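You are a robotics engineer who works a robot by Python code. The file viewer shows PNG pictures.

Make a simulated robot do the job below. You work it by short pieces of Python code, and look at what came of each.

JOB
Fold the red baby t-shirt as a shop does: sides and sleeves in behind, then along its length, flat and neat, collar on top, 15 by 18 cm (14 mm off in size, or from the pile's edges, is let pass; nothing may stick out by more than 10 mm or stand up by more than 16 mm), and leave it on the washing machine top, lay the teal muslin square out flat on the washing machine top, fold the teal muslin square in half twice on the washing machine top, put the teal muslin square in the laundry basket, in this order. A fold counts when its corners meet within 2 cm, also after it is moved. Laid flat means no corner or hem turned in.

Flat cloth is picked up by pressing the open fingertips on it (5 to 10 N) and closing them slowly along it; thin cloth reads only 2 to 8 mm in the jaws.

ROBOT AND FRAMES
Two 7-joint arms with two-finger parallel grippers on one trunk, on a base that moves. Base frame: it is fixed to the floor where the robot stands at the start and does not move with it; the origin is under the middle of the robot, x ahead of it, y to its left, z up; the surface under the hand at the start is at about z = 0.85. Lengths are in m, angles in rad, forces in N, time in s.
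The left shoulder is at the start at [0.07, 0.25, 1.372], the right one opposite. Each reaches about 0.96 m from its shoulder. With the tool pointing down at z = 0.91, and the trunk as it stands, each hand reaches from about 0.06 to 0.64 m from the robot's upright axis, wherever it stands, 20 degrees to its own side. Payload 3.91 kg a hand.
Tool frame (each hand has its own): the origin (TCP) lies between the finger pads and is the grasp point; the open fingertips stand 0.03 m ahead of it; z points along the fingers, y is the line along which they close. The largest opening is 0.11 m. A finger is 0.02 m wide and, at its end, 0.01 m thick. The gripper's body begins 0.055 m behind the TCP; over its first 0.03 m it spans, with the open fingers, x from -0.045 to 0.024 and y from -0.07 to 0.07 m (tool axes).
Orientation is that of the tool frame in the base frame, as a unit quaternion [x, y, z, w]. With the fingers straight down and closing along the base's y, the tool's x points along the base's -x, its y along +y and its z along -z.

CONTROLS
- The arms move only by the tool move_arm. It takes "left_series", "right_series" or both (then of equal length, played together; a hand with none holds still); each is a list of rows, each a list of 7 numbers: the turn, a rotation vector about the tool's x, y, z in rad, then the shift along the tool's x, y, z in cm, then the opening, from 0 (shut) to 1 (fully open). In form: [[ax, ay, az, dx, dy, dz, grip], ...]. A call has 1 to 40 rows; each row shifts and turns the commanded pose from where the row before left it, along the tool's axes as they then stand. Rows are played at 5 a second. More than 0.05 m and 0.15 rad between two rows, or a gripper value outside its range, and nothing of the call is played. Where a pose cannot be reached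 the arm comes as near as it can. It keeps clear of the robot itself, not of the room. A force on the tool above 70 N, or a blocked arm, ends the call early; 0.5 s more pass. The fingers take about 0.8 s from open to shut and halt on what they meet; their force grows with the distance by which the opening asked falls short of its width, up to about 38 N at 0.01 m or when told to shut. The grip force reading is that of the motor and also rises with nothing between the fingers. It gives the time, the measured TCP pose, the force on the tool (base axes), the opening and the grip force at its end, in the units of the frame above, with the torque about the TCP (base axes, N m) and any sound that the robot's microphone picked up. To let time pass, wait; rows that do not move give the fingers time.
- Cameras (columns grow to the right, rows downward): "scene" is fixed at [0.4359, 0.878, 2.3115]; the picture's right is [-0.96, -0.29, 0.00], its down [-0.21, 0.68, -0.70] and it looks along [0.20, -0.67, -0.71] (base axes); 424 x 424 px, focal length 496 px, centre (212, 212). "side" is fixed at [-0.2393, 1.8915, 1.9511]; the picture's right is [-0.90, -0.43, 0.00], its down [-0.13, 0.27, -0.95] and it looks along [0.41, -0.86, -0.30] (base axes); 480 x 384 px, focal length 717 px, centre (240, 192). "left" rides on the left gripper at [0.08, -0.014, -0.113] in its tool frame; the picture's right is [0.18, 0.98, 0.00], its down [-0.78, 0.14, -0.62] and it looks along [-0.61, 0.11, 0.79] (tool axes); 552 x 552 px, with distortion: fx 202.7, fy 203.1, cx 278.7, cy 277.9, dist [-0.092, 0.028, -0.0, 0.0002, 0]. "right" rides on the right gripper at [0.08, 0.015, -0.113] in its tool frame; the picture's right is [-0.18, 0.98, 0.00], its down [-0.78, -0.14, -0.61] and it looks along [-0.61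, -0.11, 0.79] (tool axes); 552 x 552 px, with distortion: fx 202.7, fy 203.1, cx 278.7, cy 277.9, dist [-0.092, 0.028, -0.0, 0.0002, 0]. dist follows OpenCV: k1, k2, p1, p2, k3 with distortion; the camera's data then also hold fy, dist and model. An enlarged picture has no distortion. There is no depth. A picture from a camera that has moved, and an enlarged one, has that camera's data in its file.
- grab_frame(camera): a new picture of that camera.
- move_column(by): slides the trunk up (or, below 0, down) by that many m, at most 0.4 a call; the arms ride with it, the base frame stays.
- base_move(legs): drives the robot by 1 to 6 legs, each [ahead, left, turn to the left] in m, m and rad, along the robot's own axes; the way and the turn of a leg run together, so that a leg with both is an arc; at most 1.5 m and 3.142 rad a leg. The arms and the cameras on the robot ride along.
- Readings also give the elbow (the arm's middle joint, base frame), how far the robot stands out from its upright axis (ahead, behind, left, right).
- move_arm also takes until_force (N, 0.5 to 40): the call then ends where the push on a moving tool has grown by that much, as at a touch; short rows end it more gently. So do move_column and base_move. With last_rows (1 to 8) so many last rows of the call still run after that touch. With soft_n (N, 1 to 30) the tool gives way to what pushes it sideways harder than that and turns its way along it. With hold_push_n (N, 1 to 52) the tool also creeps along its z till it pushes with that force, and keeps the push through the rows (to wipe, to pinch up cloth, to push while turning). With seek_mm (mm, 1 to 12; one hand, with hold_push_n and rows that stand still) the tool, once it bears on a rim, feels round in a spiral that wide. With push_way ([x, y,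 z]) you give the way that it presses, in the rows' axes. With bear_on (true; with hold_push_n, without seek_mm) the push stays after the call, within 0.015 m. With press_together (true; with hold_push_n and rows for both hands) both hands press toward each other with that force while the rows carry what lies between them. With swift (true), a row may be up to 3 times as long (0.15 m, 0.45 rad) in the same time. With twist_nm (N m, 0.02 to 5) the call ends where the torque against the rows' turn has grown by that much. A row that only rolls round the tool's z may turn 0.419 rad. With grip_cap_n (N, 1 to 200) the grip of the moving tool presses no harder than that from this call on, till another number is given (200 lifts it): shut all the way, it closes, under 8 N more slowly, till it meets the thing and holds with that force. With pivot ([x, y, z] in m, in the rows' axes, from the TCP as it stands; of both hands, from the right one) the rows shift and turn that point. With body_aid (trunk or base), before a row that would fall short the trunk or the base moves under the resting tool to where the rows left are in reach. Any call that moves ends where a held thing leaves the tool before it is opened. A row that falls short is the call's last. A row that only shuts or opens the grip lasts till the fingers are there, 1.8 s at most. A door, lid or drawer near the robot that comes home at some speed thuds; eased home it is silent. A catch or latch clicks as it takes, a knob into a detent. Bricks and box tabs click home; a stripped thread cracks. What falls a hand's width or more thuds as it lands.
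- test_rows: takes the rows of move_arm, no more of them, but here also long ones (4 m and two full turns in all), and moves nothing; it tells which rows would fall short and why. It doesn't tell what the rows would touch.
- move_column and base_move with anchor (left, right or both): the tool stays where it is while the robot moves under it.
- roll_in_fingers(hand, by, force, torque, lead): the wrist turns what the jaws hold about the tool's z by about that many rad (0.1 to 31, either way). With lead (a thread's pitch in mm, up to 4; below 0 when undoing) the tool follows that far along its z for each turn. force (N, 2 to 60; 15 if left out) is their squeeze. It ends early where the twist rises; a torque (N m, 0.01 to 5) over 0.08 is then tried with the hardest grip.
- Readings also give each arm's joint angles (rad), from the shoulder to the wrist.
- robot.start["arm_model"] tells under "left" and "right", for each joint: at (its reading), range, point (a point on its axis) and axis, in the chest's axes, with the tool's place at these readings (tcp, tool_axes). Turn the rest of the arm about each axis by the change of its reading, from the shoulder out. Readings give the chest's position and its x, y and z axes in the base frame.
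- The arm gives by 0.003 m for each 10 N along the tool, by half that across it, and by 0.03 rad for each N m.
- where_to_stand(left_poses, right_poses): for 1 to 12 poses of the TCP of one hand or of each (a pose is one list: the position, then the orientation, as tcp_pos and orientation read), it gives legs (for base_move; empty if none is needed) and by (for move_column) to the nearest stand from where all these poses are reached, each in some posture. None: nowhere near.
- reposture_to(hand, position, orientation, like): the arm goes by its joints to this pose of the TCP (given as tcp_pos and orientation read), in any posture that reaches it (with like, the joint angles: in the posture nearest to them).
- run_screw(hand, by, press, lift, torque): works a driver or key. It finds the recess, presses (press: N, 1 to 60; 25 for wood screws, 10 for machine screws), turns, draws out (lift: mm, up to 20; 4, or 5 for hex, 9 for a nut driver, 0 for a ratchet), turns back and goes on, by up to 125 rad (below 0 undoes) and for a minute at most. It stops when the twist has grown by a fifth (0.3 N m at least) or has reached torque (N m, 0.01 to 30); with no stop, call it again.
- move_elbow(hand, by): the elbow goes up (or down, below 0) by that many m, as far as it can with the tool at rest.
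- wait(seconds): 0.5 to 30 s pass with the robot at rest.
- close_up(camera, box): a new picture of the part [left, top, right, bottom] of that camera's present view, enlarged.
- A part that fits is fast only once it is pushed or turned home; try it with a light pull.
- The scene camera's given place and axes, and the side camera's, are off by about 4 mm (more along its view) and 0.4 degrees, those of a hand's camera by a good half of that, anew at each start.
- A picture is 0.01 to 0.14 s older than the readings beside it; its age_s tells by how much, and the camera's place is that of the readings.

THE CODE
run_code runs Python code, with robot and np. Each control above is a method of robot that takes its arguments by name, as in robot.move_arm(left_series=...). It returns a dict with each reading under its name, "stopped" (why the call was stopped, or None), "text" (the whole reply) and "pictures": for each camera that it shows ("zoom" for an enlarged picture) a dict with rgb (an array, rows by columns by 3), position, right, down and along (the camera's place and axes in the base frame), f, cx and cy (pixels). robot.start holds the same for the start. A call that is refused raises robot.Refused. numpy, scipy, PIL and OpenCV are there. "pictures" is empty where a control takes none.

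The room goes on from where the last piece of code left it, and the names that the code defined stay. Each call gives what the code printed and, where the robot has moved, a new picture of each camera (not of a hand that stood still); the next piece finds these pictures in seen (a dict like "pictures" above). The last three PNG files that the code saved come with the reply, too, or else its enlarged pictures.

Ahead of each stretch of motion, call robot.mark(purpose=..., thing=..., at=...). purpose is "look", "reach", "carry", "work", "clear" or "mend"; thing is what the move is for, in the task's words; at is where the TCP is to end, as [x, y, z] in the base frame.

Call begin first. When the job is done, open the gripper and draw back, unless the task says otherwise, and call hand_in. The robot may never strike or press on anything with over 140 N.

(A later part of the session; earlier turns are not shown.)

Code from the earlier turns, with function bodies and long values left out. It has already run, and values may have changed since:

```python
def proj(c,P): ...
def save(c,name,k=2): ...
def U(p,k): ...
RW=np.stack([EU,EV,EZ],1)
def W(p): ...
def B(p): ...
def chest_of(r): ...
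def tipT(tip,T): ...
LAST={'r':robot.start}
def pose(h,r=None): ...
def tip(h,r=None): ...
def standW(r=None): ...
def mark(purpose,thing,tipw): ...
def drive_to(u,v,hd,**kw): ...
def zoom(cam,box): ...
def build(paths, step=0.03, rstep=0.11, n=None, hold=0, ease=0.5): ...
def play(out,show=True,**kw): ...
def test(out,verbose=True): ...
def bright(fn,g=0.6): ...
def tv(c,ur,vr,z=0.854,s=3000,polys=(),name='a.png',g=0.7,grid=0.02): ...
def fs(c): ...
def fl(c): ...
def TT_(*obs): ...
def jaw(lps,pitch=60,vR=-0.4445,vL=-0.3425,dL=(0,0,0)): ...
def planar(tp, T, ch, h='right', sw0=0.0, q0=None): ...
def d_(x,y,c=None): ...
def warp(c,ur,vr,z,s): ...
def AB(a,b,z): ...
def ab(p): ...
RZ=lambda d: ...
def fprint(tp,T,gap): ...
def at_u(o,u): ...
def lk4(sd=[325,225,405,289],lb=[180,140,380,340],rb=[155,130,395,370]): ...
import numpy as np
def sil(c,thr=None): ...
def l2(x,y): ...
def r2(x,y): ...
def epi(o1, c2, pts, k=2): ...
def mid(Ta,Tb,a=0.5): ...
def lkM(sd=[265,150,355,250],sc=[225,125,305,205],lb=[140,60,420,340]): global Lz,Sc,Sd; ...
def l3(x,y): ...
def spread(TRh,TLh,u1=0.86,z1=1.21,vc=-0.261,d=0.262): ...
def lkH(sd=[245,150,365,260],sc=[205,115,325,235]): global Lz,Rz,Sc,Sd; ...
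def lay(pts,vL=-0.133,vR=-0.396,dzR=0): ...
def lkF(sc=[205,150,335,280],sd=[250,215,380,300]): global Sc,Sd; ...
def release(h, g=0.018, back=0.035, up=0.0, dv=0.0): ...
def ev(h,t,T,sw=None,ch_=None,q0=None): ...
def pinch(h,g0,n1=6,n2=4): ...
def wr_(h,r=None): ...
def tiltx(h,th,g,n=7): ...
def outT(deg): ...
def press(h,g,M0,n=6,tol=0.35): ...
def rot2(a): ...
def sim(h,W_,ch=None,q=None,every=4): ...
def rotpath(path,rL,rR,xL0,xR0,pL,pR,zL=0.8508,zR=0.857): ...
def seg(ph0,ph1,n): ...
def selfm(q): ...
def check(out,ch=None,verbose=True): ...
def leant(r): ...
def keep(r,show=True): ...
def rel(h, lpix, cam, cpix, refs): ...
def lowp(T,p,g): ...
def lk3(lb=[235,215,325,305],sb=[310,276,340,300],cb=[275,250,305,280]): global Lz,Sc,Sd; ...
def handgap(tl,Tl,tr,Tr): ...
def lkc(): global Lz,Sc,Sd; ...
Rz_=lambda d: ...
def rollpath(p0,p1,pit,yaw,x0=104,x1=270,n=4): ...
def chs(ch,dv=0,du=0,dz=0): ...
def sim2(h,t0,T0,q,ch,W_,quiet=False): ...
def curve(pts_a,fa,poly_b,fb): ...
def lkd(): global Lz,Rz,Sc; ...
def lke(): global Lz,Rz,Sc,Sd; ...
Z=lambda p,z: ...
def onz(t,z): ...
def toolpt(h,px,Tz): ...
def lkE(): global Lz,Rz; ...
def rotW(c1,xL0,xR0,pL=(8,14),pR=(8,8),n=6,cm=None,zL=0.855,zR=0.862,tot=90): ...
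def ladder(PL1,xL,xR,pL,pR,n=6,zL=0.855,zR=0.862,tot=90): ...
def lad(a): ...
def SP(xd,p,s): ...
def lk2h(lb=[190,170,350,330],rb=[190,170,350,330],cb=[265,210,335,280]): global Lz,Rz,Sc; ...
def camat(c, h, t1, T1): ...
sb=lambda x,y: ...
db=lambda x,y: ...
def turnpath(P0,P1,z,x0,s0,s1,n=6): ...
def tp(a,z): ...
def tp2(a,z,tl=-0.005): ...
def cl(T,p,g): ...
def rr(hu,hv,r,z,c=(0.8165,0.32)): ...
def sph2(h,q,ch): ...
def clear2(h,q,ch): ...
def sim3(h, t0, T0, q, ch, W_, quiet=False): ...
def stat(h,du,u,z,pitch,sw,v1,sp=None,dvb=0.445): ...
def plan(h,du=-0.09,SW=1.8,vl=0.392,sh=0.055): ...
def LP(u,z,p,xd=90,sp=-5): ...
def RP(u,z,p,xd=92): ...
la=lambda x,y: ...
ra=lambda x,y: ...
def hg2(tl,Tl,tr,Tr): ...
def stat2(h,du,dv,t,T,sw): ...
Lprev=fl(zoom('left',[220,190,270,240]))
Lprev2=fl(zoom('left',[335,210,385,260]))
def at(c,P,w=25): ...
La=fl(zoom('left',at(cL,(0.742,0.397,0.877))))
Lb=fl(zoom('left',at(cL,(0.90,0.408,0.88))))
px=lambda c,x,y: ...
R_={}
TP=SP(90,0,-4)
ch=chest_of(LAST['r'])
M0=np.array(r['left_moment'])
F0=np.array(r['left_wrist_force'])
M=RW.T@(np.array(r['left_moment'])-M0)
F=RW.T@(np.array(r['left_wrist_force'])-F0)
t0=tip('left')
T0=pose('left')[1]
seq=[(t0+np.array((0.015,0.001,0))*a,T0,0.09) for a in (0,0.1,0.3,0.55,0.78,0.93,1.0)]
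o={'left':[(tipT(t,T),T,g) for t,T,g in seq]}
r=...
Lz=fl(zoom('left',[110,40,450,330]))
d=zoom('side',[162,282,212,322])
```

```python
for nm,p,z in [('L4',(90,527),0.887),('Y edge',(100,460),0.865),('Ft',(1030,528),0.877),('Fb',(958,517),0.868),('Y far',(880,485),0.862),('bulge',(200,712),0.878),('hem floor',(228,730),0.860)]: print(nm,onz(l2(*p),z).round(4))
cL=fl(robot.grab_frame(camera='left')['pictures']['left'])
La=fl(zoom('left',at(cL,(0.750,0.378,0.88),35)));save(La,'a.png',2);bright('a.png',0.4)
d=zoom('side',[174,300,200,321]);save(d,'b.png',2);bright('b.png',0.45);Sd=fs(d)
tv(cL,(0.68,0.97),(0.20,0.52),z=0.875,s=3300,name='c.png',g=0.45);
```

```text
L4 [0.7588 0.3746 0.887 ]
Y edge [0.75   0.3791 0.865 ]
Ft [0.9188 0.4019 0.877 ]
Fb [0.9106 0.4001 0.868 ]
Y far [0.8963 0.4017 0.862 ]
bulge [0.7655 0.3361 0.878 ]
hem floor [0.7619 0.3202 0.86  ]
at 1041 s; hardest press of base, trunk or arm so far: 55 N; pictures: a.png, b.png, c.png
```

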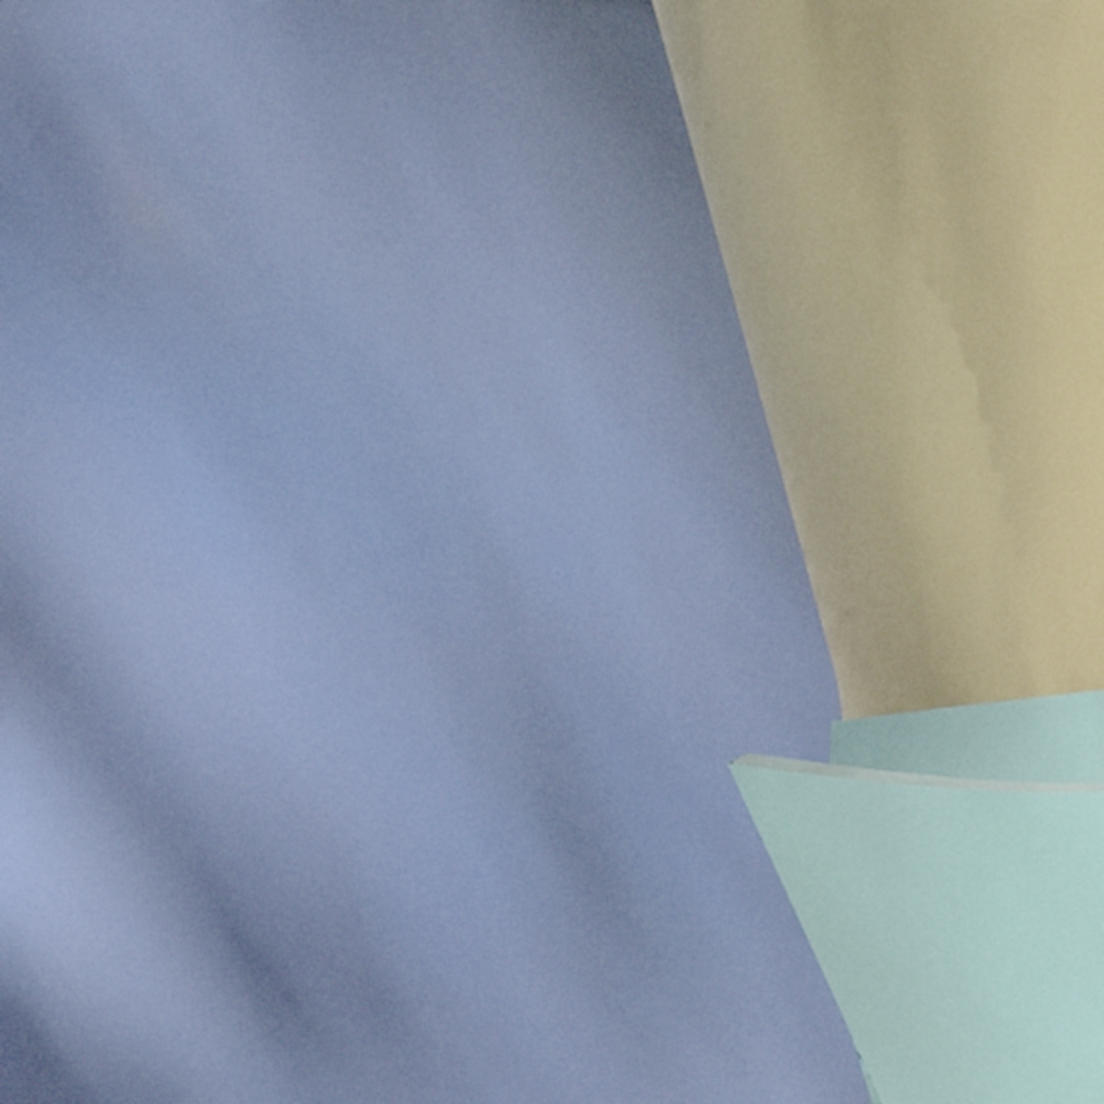

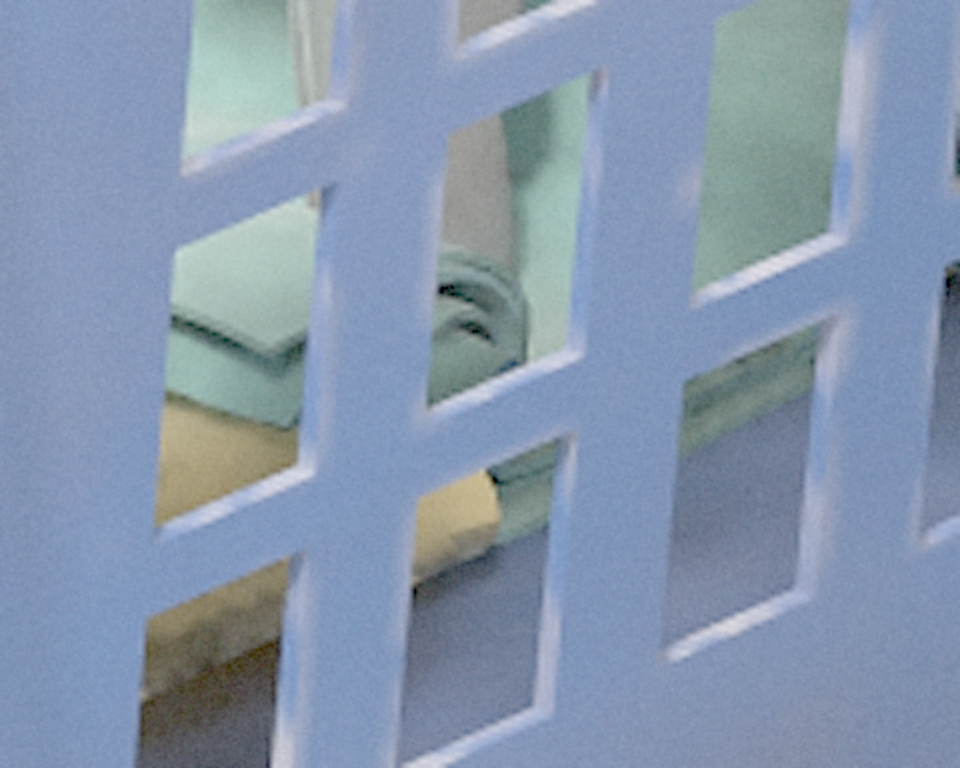

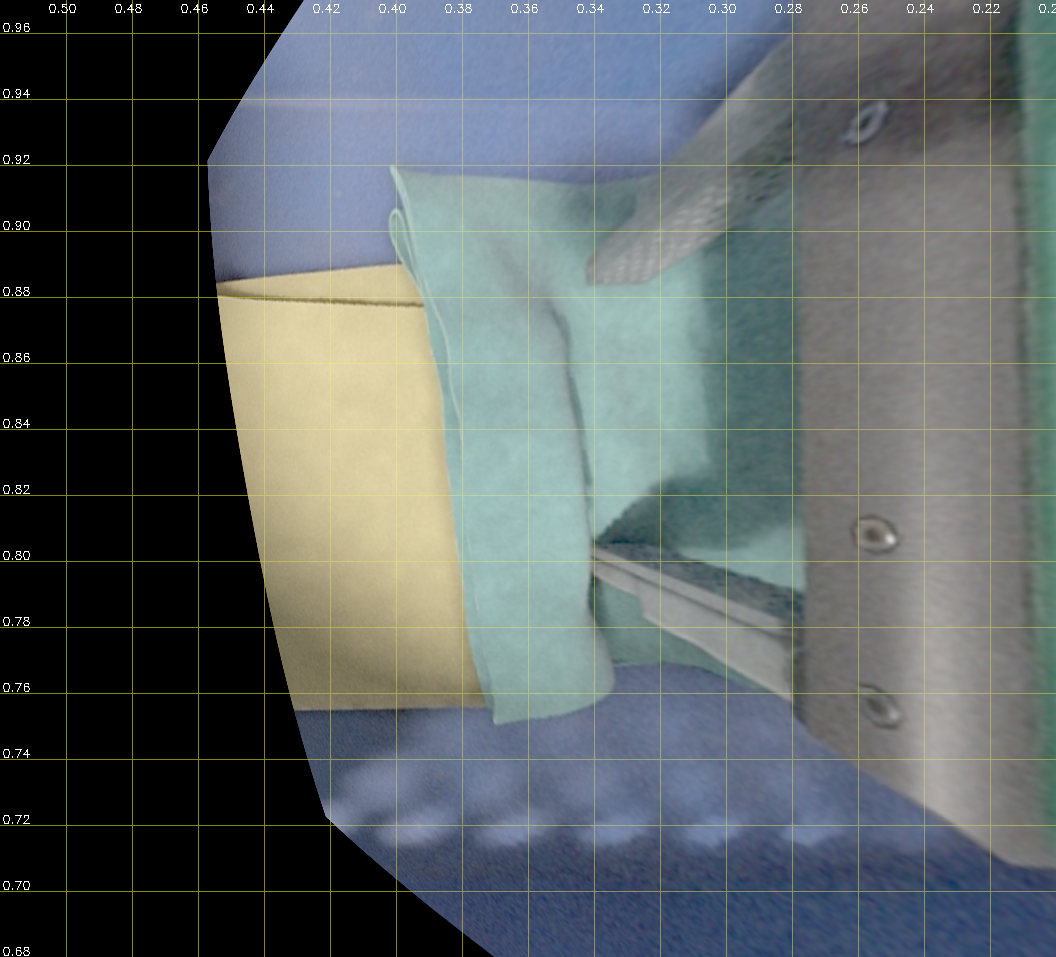

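```python
t0=tip('left');T0=pose('left')[1]
seq=[(t0+np.array((0.001,-0.009,0))*a,T0,0.09) for a in (0.15,0.45,0.78,1.0)]
o={'left':[(tipT(t,T),T,g) for t,T,g in seq]}
if test(o,False): r=play(o,hold_push_n=4,bear_on=True)
mark('clear','teal muslin square in the laundry basket',(0.80,0.39,0.94))
t0=tip('left')
o=build({'left':[(t0+[0,0,0.02],T0,0.09),(t0+[-0.004,0.008,0.055],T0,0.09),((0.82,0.345,0.945),SP(90,3,-5),0.09)]},step=0.012,hold=1)
if test(o,False): r=play(o)
cL=fl(robot.grab_frame(camera='left')['pictures']['left'])
A1=fl(zoom('left',at(cL,(0.755,0.376,0.88))));save(A1,'a.png',2);bright('a.png',0.4)
B1=fl(zoom('left',at(cL,(0.915,0.393,0.875))));save(B1,'b.png',2);bright('b.png',0.4)
tv(cL,(0.68,0.97),(0.20,0.52),z=0.875,s=3300,name='c.png',g=0.45);
```

```text
t 1042.3 stopped None stand [0.1779 0.2392 0.0146 1.5037]
  left tip [0.8391 0.3058 0.8564] z [-0.   -0.07 -1.  ] x [-0.    1.   -0.07] F [0.3 1.7 3.6] gap 0.0887 gf 0.1
     q [ 1.04  0.01 -1.92  0.57  1.61 -0.91 -0.97] elb [0.585 0.485 1.296] sw 1.76 {'basket': -0.135, 'top': 0.079}
  right tip [0.7538 0.1178 1.2193] z [ 0.58  0.11 -0.81] x [-0.52  0.81 -0.27] F [-0.1 -0.8 -0.2] gap 0.0705 gf 0.1
     q [ 1.67  0.71 -2.    2.16  0.75 -1.13  2.66] elb [ 0.568 -0.25   1.527] sw 1.83 {}
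t 1045.1 stopped None stand [0.1779 0.2392 0.0146 1.503 ]
  left tip [0.819  0.3458 0.9443] z [ 0.05 -0.09 -0.99] x [ 0.01  1.   -0.09] F [0.1 0.  0.1] gap 0.0887 gf 0.0
     q [ 1.24  0.31 -1.98  1.16  1.47 -0.88 -0.65] elb [0.605 0.603 1.372] sw 1.85 {'basket': -0.11}
  right tip [0.7541 0.118  1.2191] z [ 0.58  0.11 -0.81] x [-0.52  0.81 -0.27] F [-0.1 -1.1 -0.5] gap 0.0705 gf 0.0
     q [ 1.67  0.71 -2.    2.16  0.75 -1.13  2.66] elb [ 0.568 -0.249  1.526] sw 1.83 {}
at 1045 s; hardest press of base, trunk or arm so far: 55 N; pictures: scene, left, side, a.png, b.png, c.png
```

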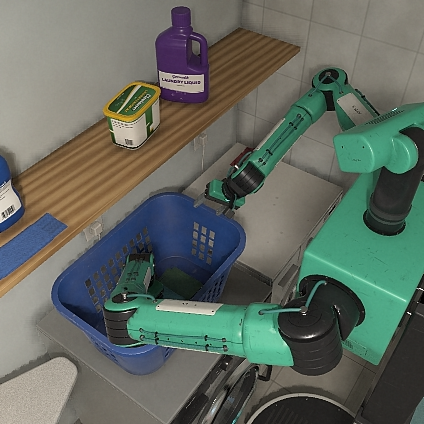

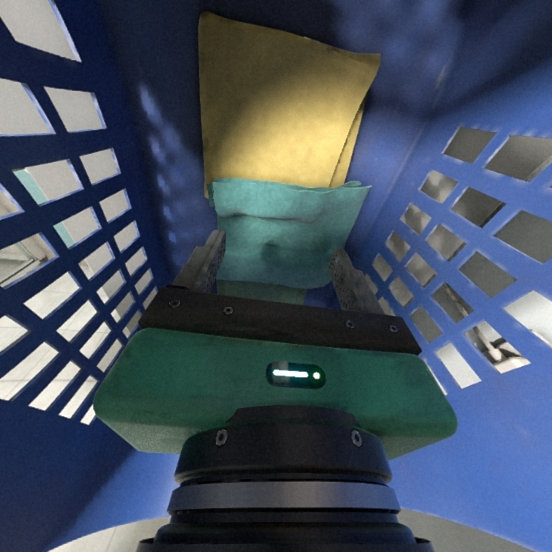

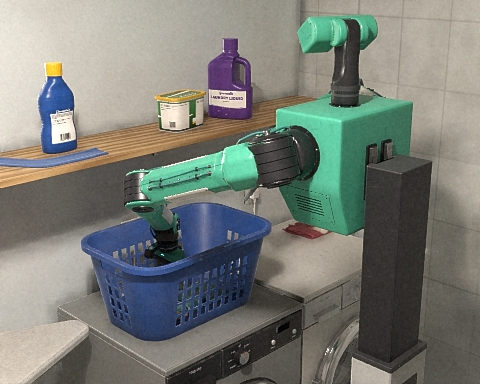

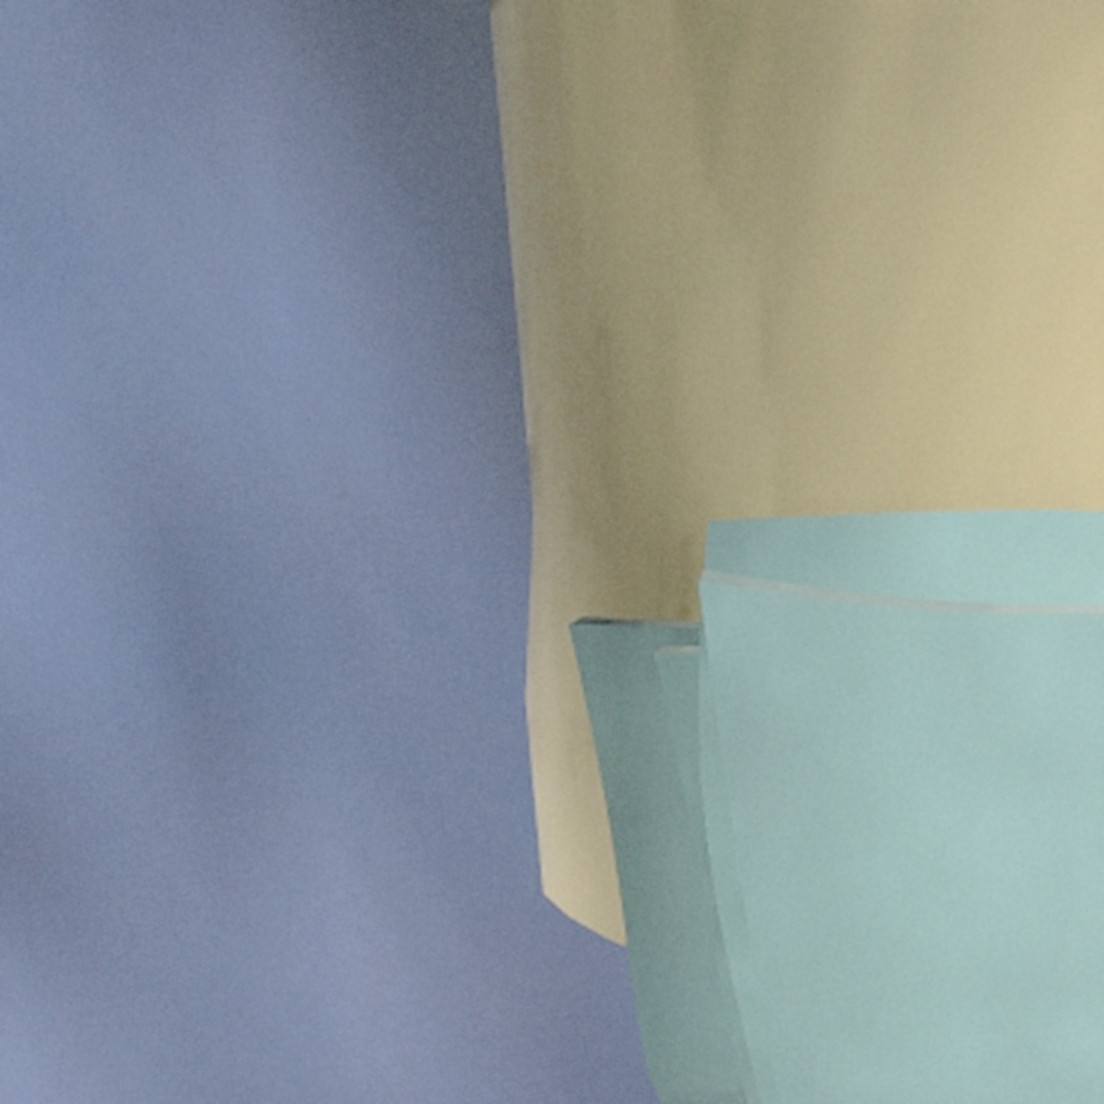

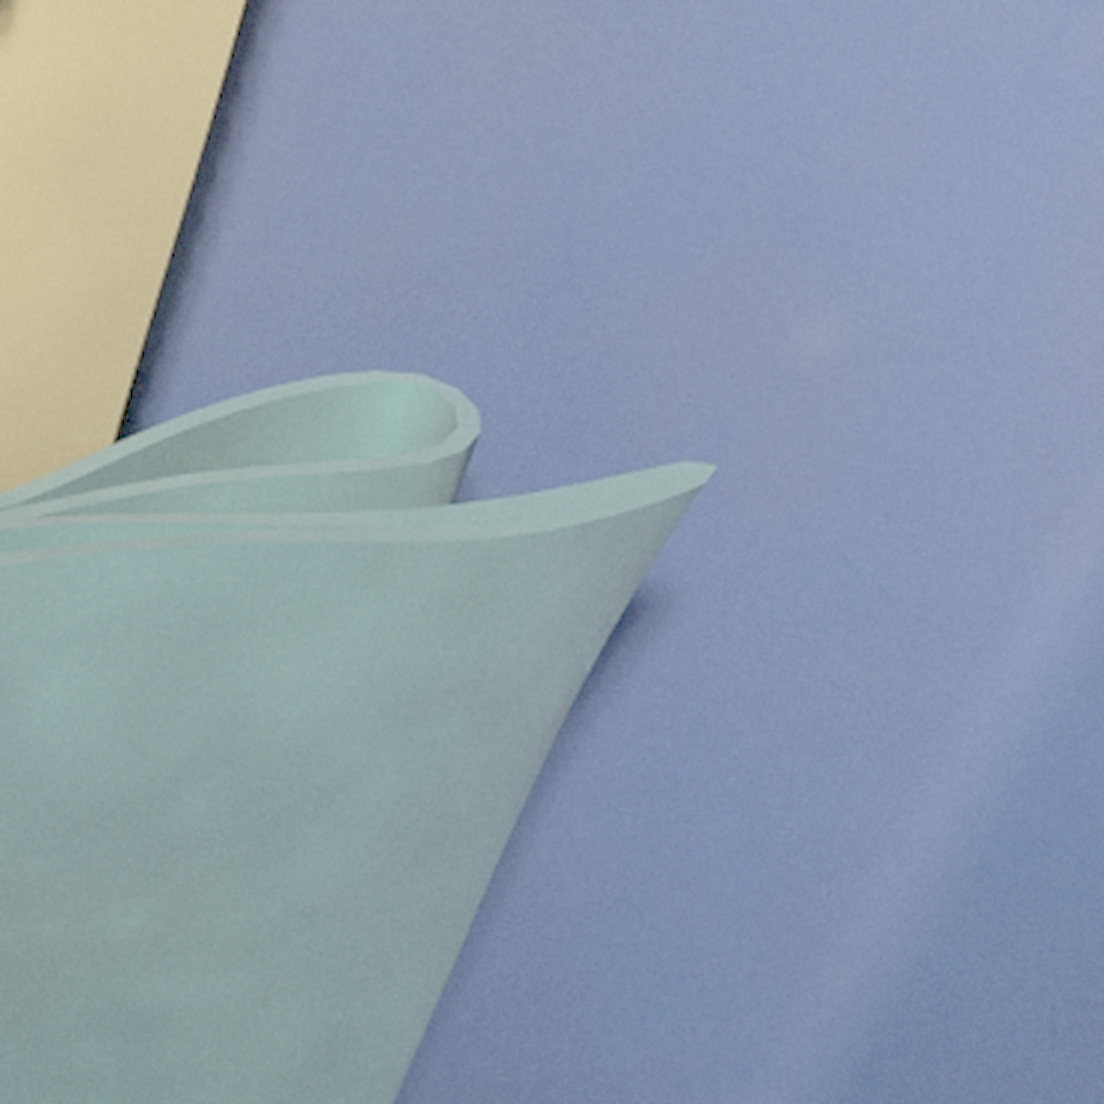

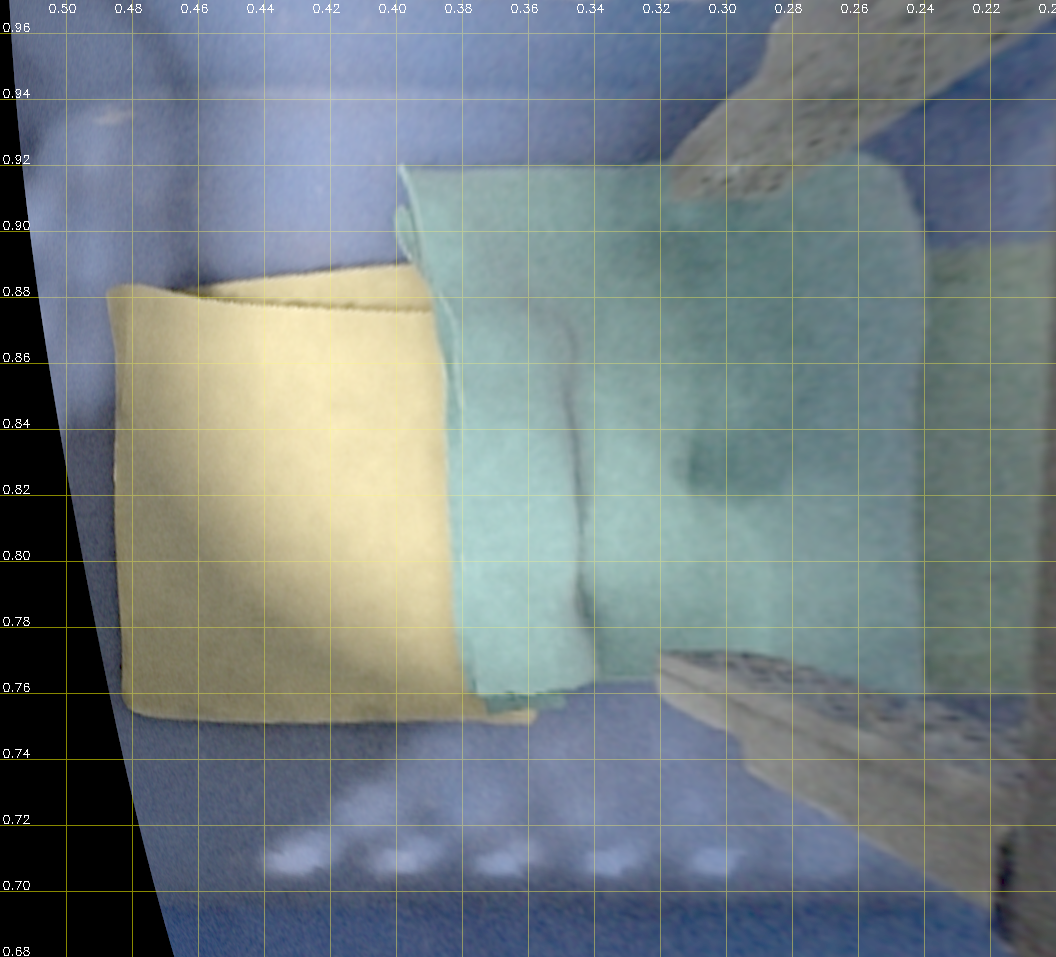

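```python
mark('clear','left hand from the laundry basket',(0.70,0.42,1.23))
w=[((0.775,0.39,0.99),SP(90,8,-5),0.09)]
ch=chest_of(LAST['r']);sim3('left',tip('left'),pose('left')[1],np.array(LAST['r']['left_joint angles']),ch,[(w[0][0],w[0][1],None,None),((0.775,0.41,1.12),SP(90,22,-5),None,None),((0.755,0.43,1.22),SP(90,40,-5),None,None)])
o=build({'left':w},step=0.02)
if test(o,False): r=play(o)
cL=fl(robot.grab_frame(camera='left')['pictures']['left'])
A2=fl(zoom('left',at(cL,(0.757,0.374,0.88),20)));save(A2,'a.png',2);bright('a.png',0.4)
B2=fl(zoom('left',at(cL,(0.915,0.396,0.872),20)));save(B2,'b.png',2);bright('b.png',0.4)
tv(cL,(0.68,0.97),(0.12,0.52),z=0.875,s=2700,name='c.png',g=0.45);
```

```text
l [0.775 0.39  0.99 ] e0.0000 [ 1.34  0.5  -2.04  1.52  1.25 -0.86 -0.4 ] mg 0.53@2 sw 1.89 self 0.64 elb [0.59 0.68 1.41] {'b_hand': 0.047}
l [0.775 0.41  1.12 ] e0.0000 [ 1.53  0.69 -2.01  1.88  0.98 -0.96 -0.16] mg 0.53@2 sw 1.85 self 0.82 elb [0.56 0.74 1.48] {'b_hand': 0.046}
l [0.755 0.43  1.22 ] e0.0000 [ 1.61  0.85 -1.97  2.19  0.62 -1.1   0.04] mg 0.32@3 sw 1.79 self 1.00 elb [0.52 0.79 1.51] {}
t 1046.7 stopped None stand [0.1778 0.2391 0.0146 1.5031]
  left tip [0.7746 0.3902 0.9898] z [ 0.14 -0.08 -0.99] x [ 0.01  1.   -0.08] F [0.5 0.2 0.3] gap 0.0887 gf 0.1
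     q [ 1.36  0.5  -2.06  1.53  1.25 -0.84 -0.38] elb [0.588 0.675 1.419] sw 1.91 {'basket': -0.07}
  right tip [0.7542 0.1184 1.2192] z [ 0.58  0.11 -0.81] x [-0.52  0.81 -0.27] F [-0.1 -0.8 -0.2] gap 0.0705 gf 0.1
     q [ 1.67  0.71 -2.    2.16  0.75 -1.13  2.66] elb [ 0.568 -0.249  1.526] sw 1.83 {}
at 1047 s; hardest press of base, trunk or arm so far: 55 N; pictures: scene, left, side, a.png, b.png, c.png
```

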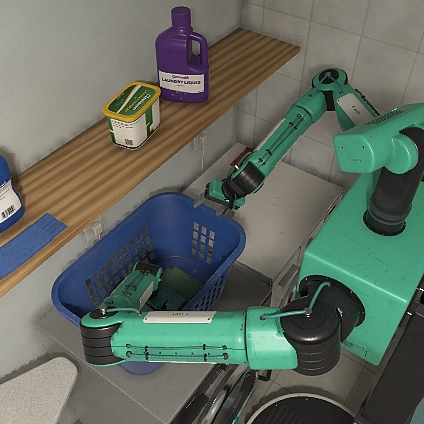

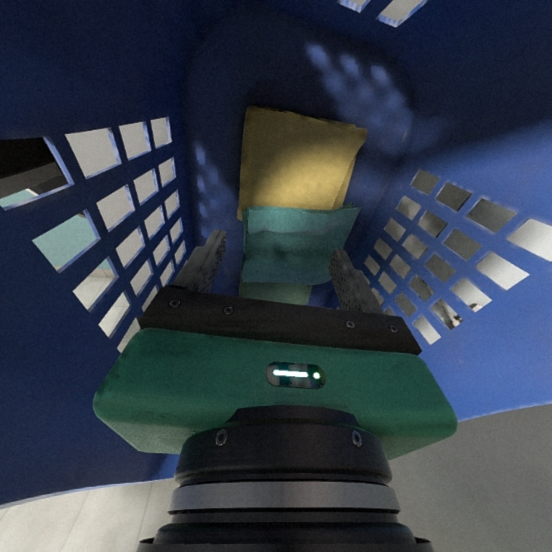

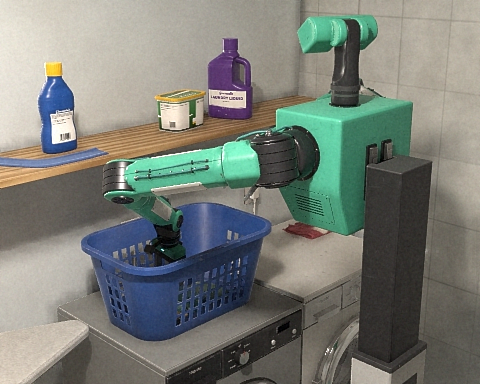

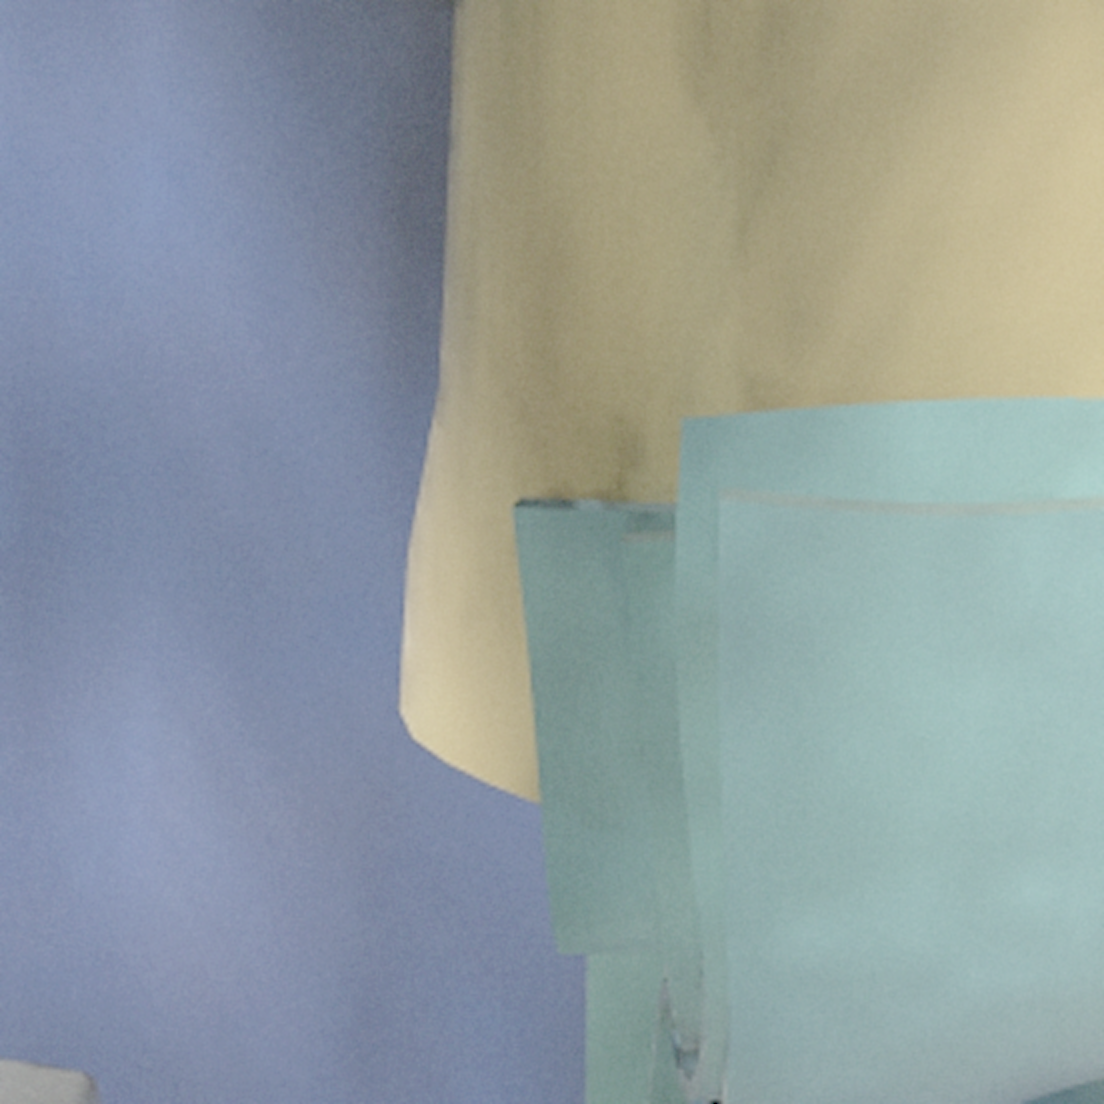

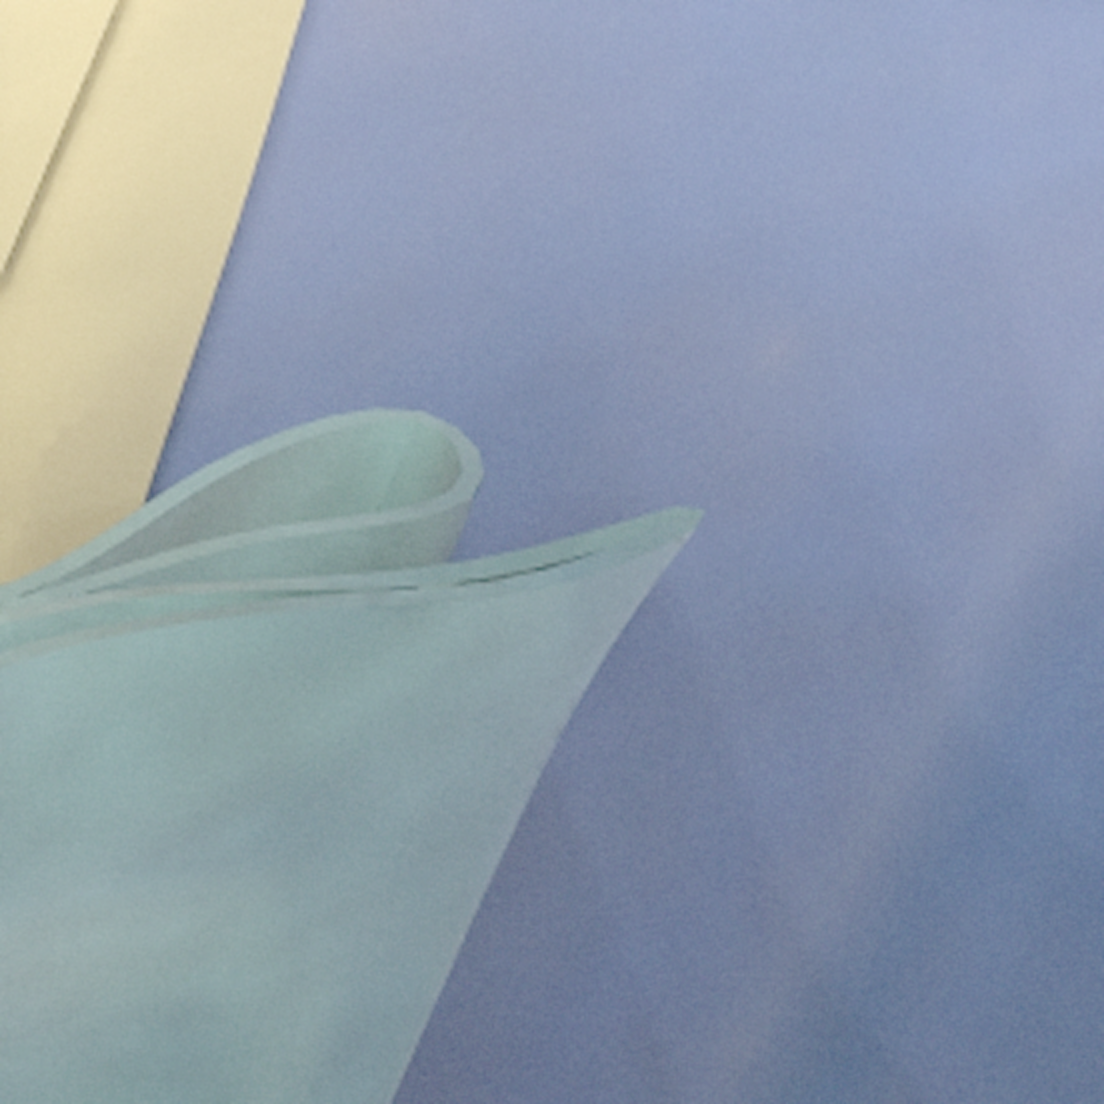

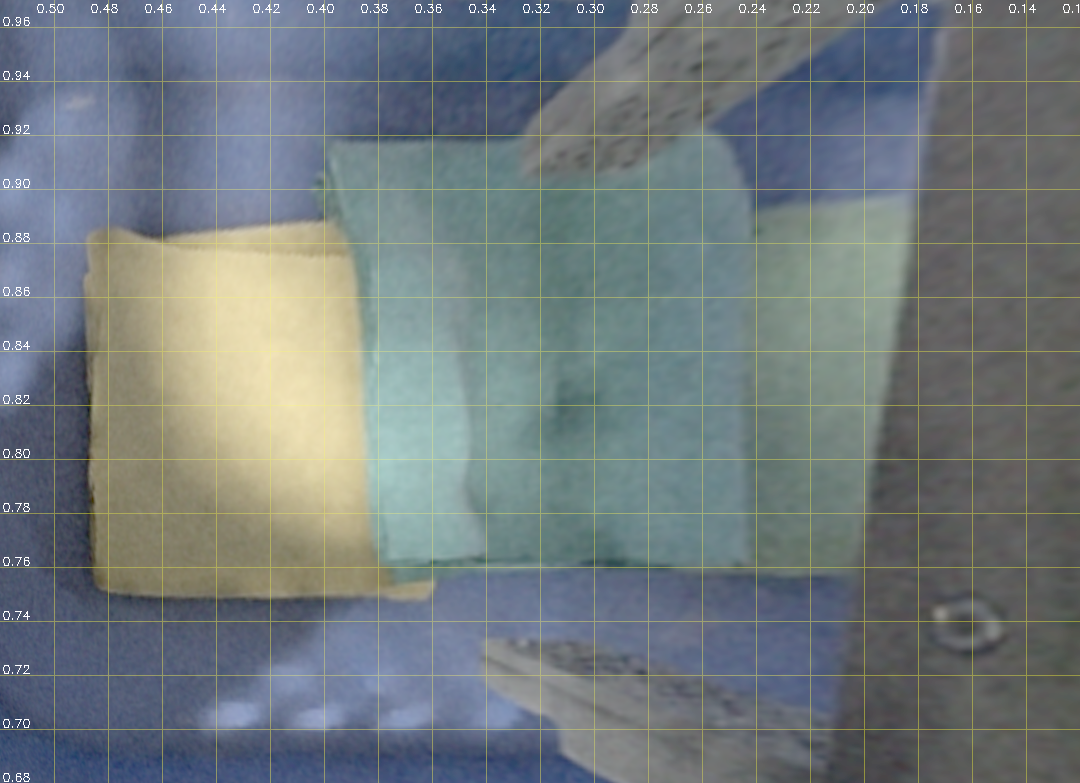

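```python
R_={}
for nm,a,b in [('L1',(571,624),(514,504)),('L2',(656,651),(624,538)),('L3',(707,521),(682,419)),('L4',(701,573),(719,497))]:
    R_[nm],e=TT_(px(A1,*a),px(A2,*b));print(nm,R_[nm],e)
for nm,a,b in [('Fb',(480,420),(484,468)),('Ft',(717,467),(704,512))]:
    R_[nm],e=TT_(px(B1,*a),px(B2,*b));print(nm,R_[nm],e)
import itertools
for a,b in list(itertools.combinations(['L1','L2','L3','L4'],2))+[('Fb','Ft')]: print(a,b,((R_[b]-R_[a])*1000).round(1),np.linalg.norm(R_[b]-R_[a]).round(4))
```

```text
L1 [0.7535 0.3723 0.8728] [0.8 0.8]
L2 [0.7587 0.3737 0.8782] [0.8 0.8]
L3 [0.7611 0.3795 0.877 ] [0.7 0.7]
L4 [0.7627 0.3803 0.8862] [0.6 0.6]
Fb [0.9159 0.3955 0.8599] [0.6 0.6]
Ft [0.927  0.3966 0.8647] [0.5 0.5]
L1 L2 [5.2 1.4 5.4] 0.0076
L1 L3 [7.6 7.2 4.2] 0.0113
L1 L4 [ 9.2  8.  13.4] 0.0181
L2 L3 [ 2.4  5.8 -1.2] 0.0064
L2 L4 [4.  6.6 8. ] 0.0111
L3 L4 [1.6 0.8 9.2] 0.0094
Fb Ft [11.1  1.1  4.8] 0.0121
at 1047 s; hardest press of base, trunk or arm so far: 55 N; pictures: none, as the robot has not moved
```

```python
d=zoom('side',[174,302,190,315]);save(d,'a.png',2);bright('a.png',0.45);Sd=fs(d)
for k,P in R_.items():
    if k[0]=='L': print(k,(np.array(proj(Sd,B(P))).ravel()*2).round(0))
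print(W(Sd['position']),Sd['f'],Sd['rgb'].shape)
A3=fl(zoom('left',at(cL,(0.759,0.376,0.88),9)));save(A3,'b.png',2);bright('b.png',0.4)
```

```text
L1 [467. 509.]
L2 [421. 449.]
L3 [363. 471.]
L4 [344. 387.]
[-0.8561  1.7305  1.9511] 11464.9 (384, 480, 3)
at 1047 s; hardest press of base, trunk or arm so far: 55 N; pictures: a.png, b.png
```

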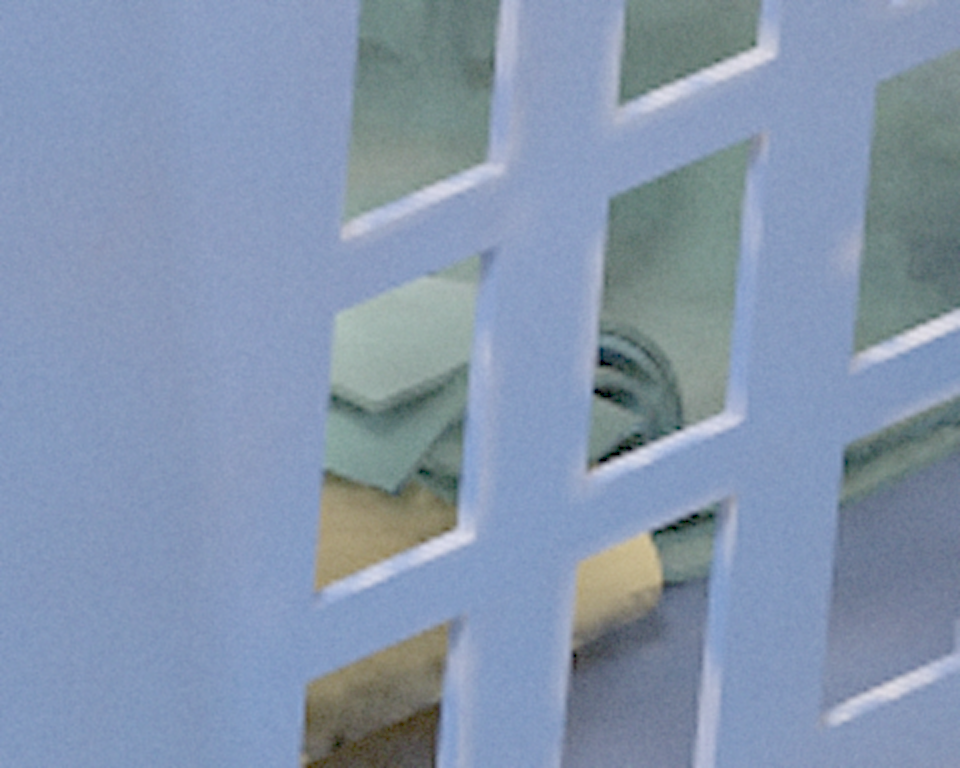

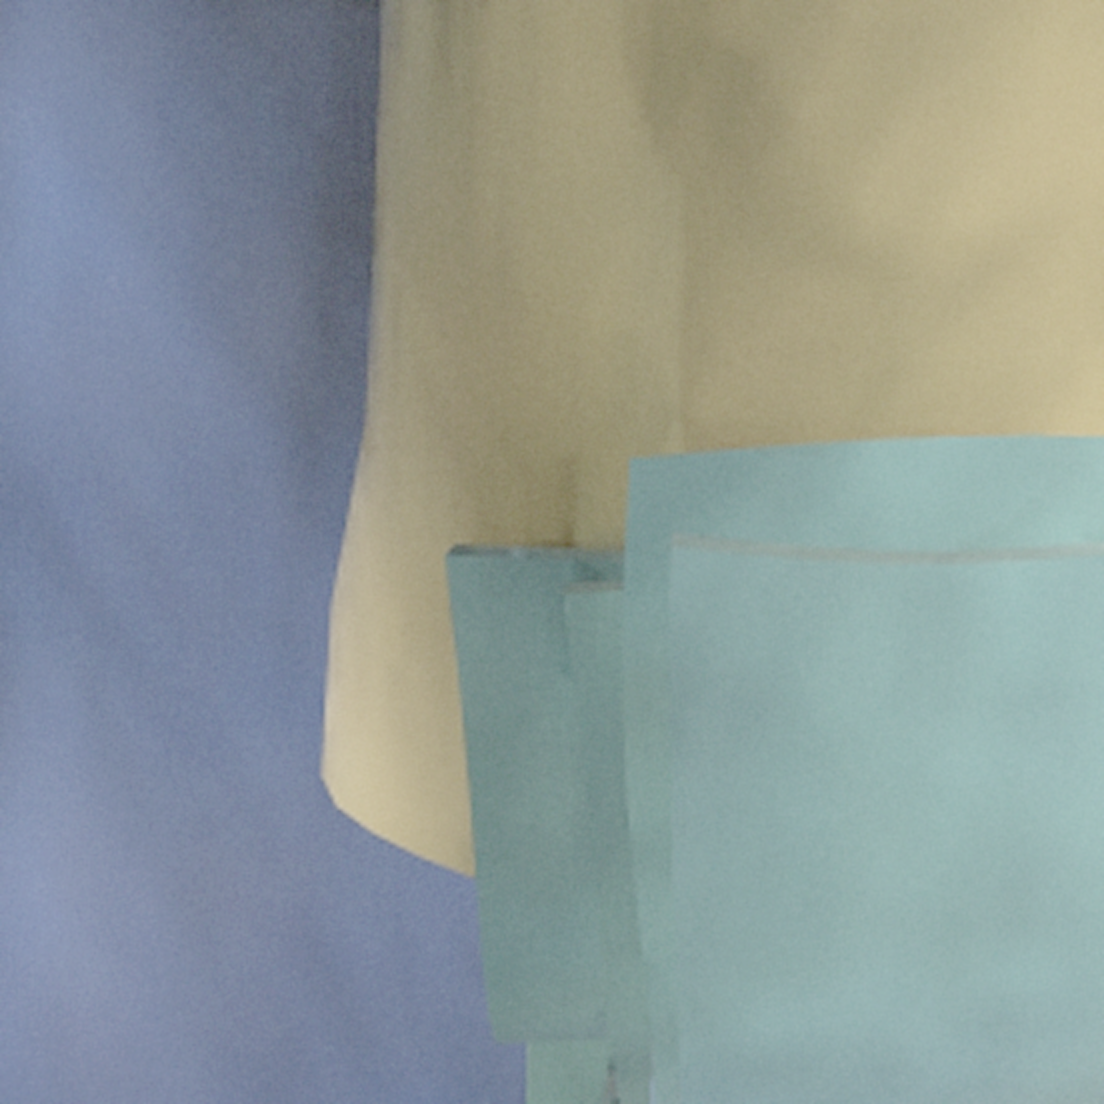

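```python
mark('clear','hands from the laundry basket',(0.60,0.43,1.27))
tr=tip('right');Tr=pose('right')[1];Tr2=SP(125,45,6)
Lw=[((0.778,0.41,1.12),SP(90,22,-5),0.09),((0.765,0.425,1.21),SP(90,37,-5),0.09),((0.745,0.43,1.275),SP(90,48,-5),0.09)]
Rw=[(tr+(np.array((0.745,0.118,1.275))-tr)*a,mid(Tr,Tr2,a),0.07+0.02*a) for a in (0.4,0.75,1)]
ch=chest_of(LAST['r'])
for h,w in [('left',Lw),('right',Rw)]: sim3(h,tip(h),pose(h)[1],np.array(LAST['r'][h+'_joint angles']),ch,[(a[0],a[1],None,None) for a in w])
o=build({'left':Lw,'right':Rw},step=0.03)
if test(o,False):
    r=play(o)
    s=standW();r=keep(drive_to(s[0]-0.14,s[1],s[2]))
c=zoom('scene',[120,240,220,340]);save(c,'a.png',2);bright('a.png',0.5)
c=zoom('scene',[222,130,288,196]);save(c,'b.png',2);bright('b.png',0.7);Snow=c
d=zoom('side',[272,200,342,256]);save(d,'c.png',2);bright('c.png',0.7)
```

```text
l [0.778 0.41  1.12 ] e0.0000 [ 1.55  0.68 -2.03  1.87  0.99 -0.94 -0.15] mg 0.51@2 sw 1.87 self 0.81 elb [0.56 0.74 1.49] {'b_hand': 0.046}
l [0.765 0.425 1.21 ] e0.0000 [ 1.63  0.81 -1.99  2.13  0.7  -1.07  0.02] mg 0.38@3 sw 1.81 self 0.99 elb [0.53 0.78 1.51] {}
l [0.745 0.43  1.275] e0.0000 [ 1.68  0.89 -1.96  2.31  0.53 -1.19  0.1 ] mg 0.21@3 sw 1.78 self 1.12 elb [0.51 0.8  1.52] {}
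r [0.75  0.118 1.242] e0.0000 [ 1.7   0.72 -1.99  2.19  0.74 -1.17  2.67] mg 0.32@3 sw 1.83 self 1.00 elb [ 0.57 -0.25  1.54] {}
r [0.747 0.118 1.261] e0.0000 [ 1.72  0.72 -1.97  2.23  0.73 -1.21  2.69] mg 0.28@3 sw 1.83 self 1.00 elb [ 0.57 -0.25  1.54] {}
r [0.745 0.118 1.275] e0.0000 [ 1.74  0.73 -1.97  2.25  0.73 -1.24  2.7 ] mg 0.26@3 sw 1.83 self 1.00 elb [ 0.56 -0.25  1.55] {}
t 1050.2 stopped None stand [0.1778 0.2391 0.0146 1.5028]
  left tip [0.7441 0.4311 1.2749] z [ 0.74 -0.09 -0.67] x [ 0.07  1.   -0.06] F [ 0.  -0.3  0.3] gap 0.0887 gf 0.1
     q [ 1.69  0.9  -1.96  2.32  0.52 -1.18  0.11] elb [0.5   0.799 1.526] sw 1.78 {}
  right tip [0.7447 0.1178 1.2753] z [ 0.66  0.09 -0.75] x [-0.48  0.81 -0.33] F [-0.2 -1.1 -0.6] gap 0.0905 gf 0.1
     q [ 1.74  0.73 -1.96  2.26  0.73 -1.25  2.7 ] elb [ 0.562 -0.255  1.549] sw 1.82 {}
t 1052.2 stopped None stand [0.034  0.2438 0.0196 1.5027]
  left tip [0.6023 0.433  1.2751] z [ 0.74 -0.09 -0.67] x [ 0.06  1.   -0.06] F [0.1 0.3 0.3] gap 0.0887 gf 0.1
     q [ 1.68  0.9  -1.96  2.32  0.52 -1.18  0.1 ] elb [0.356 0.799 1.525] sw 1.78 {}
  right tip [0.6039 0.1193 1.2753] z [ 0.66  0.09 -0.75] x [-0.48  0.81 -0.33] F [-0.1 -1.4 -0.2] gap 0.0905 gf 0.1
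     q [ 1.74  0.73 -1.96  2.26  0.73 -1.25  2.7 ] elb [ 0.422 -0.253  1.549] sw 1.82 {}
at 1052 s; hardest press of base, trunk or arm so far: 55 N; pictures: scene, right, left, side, a.png, b.png, c.png
```

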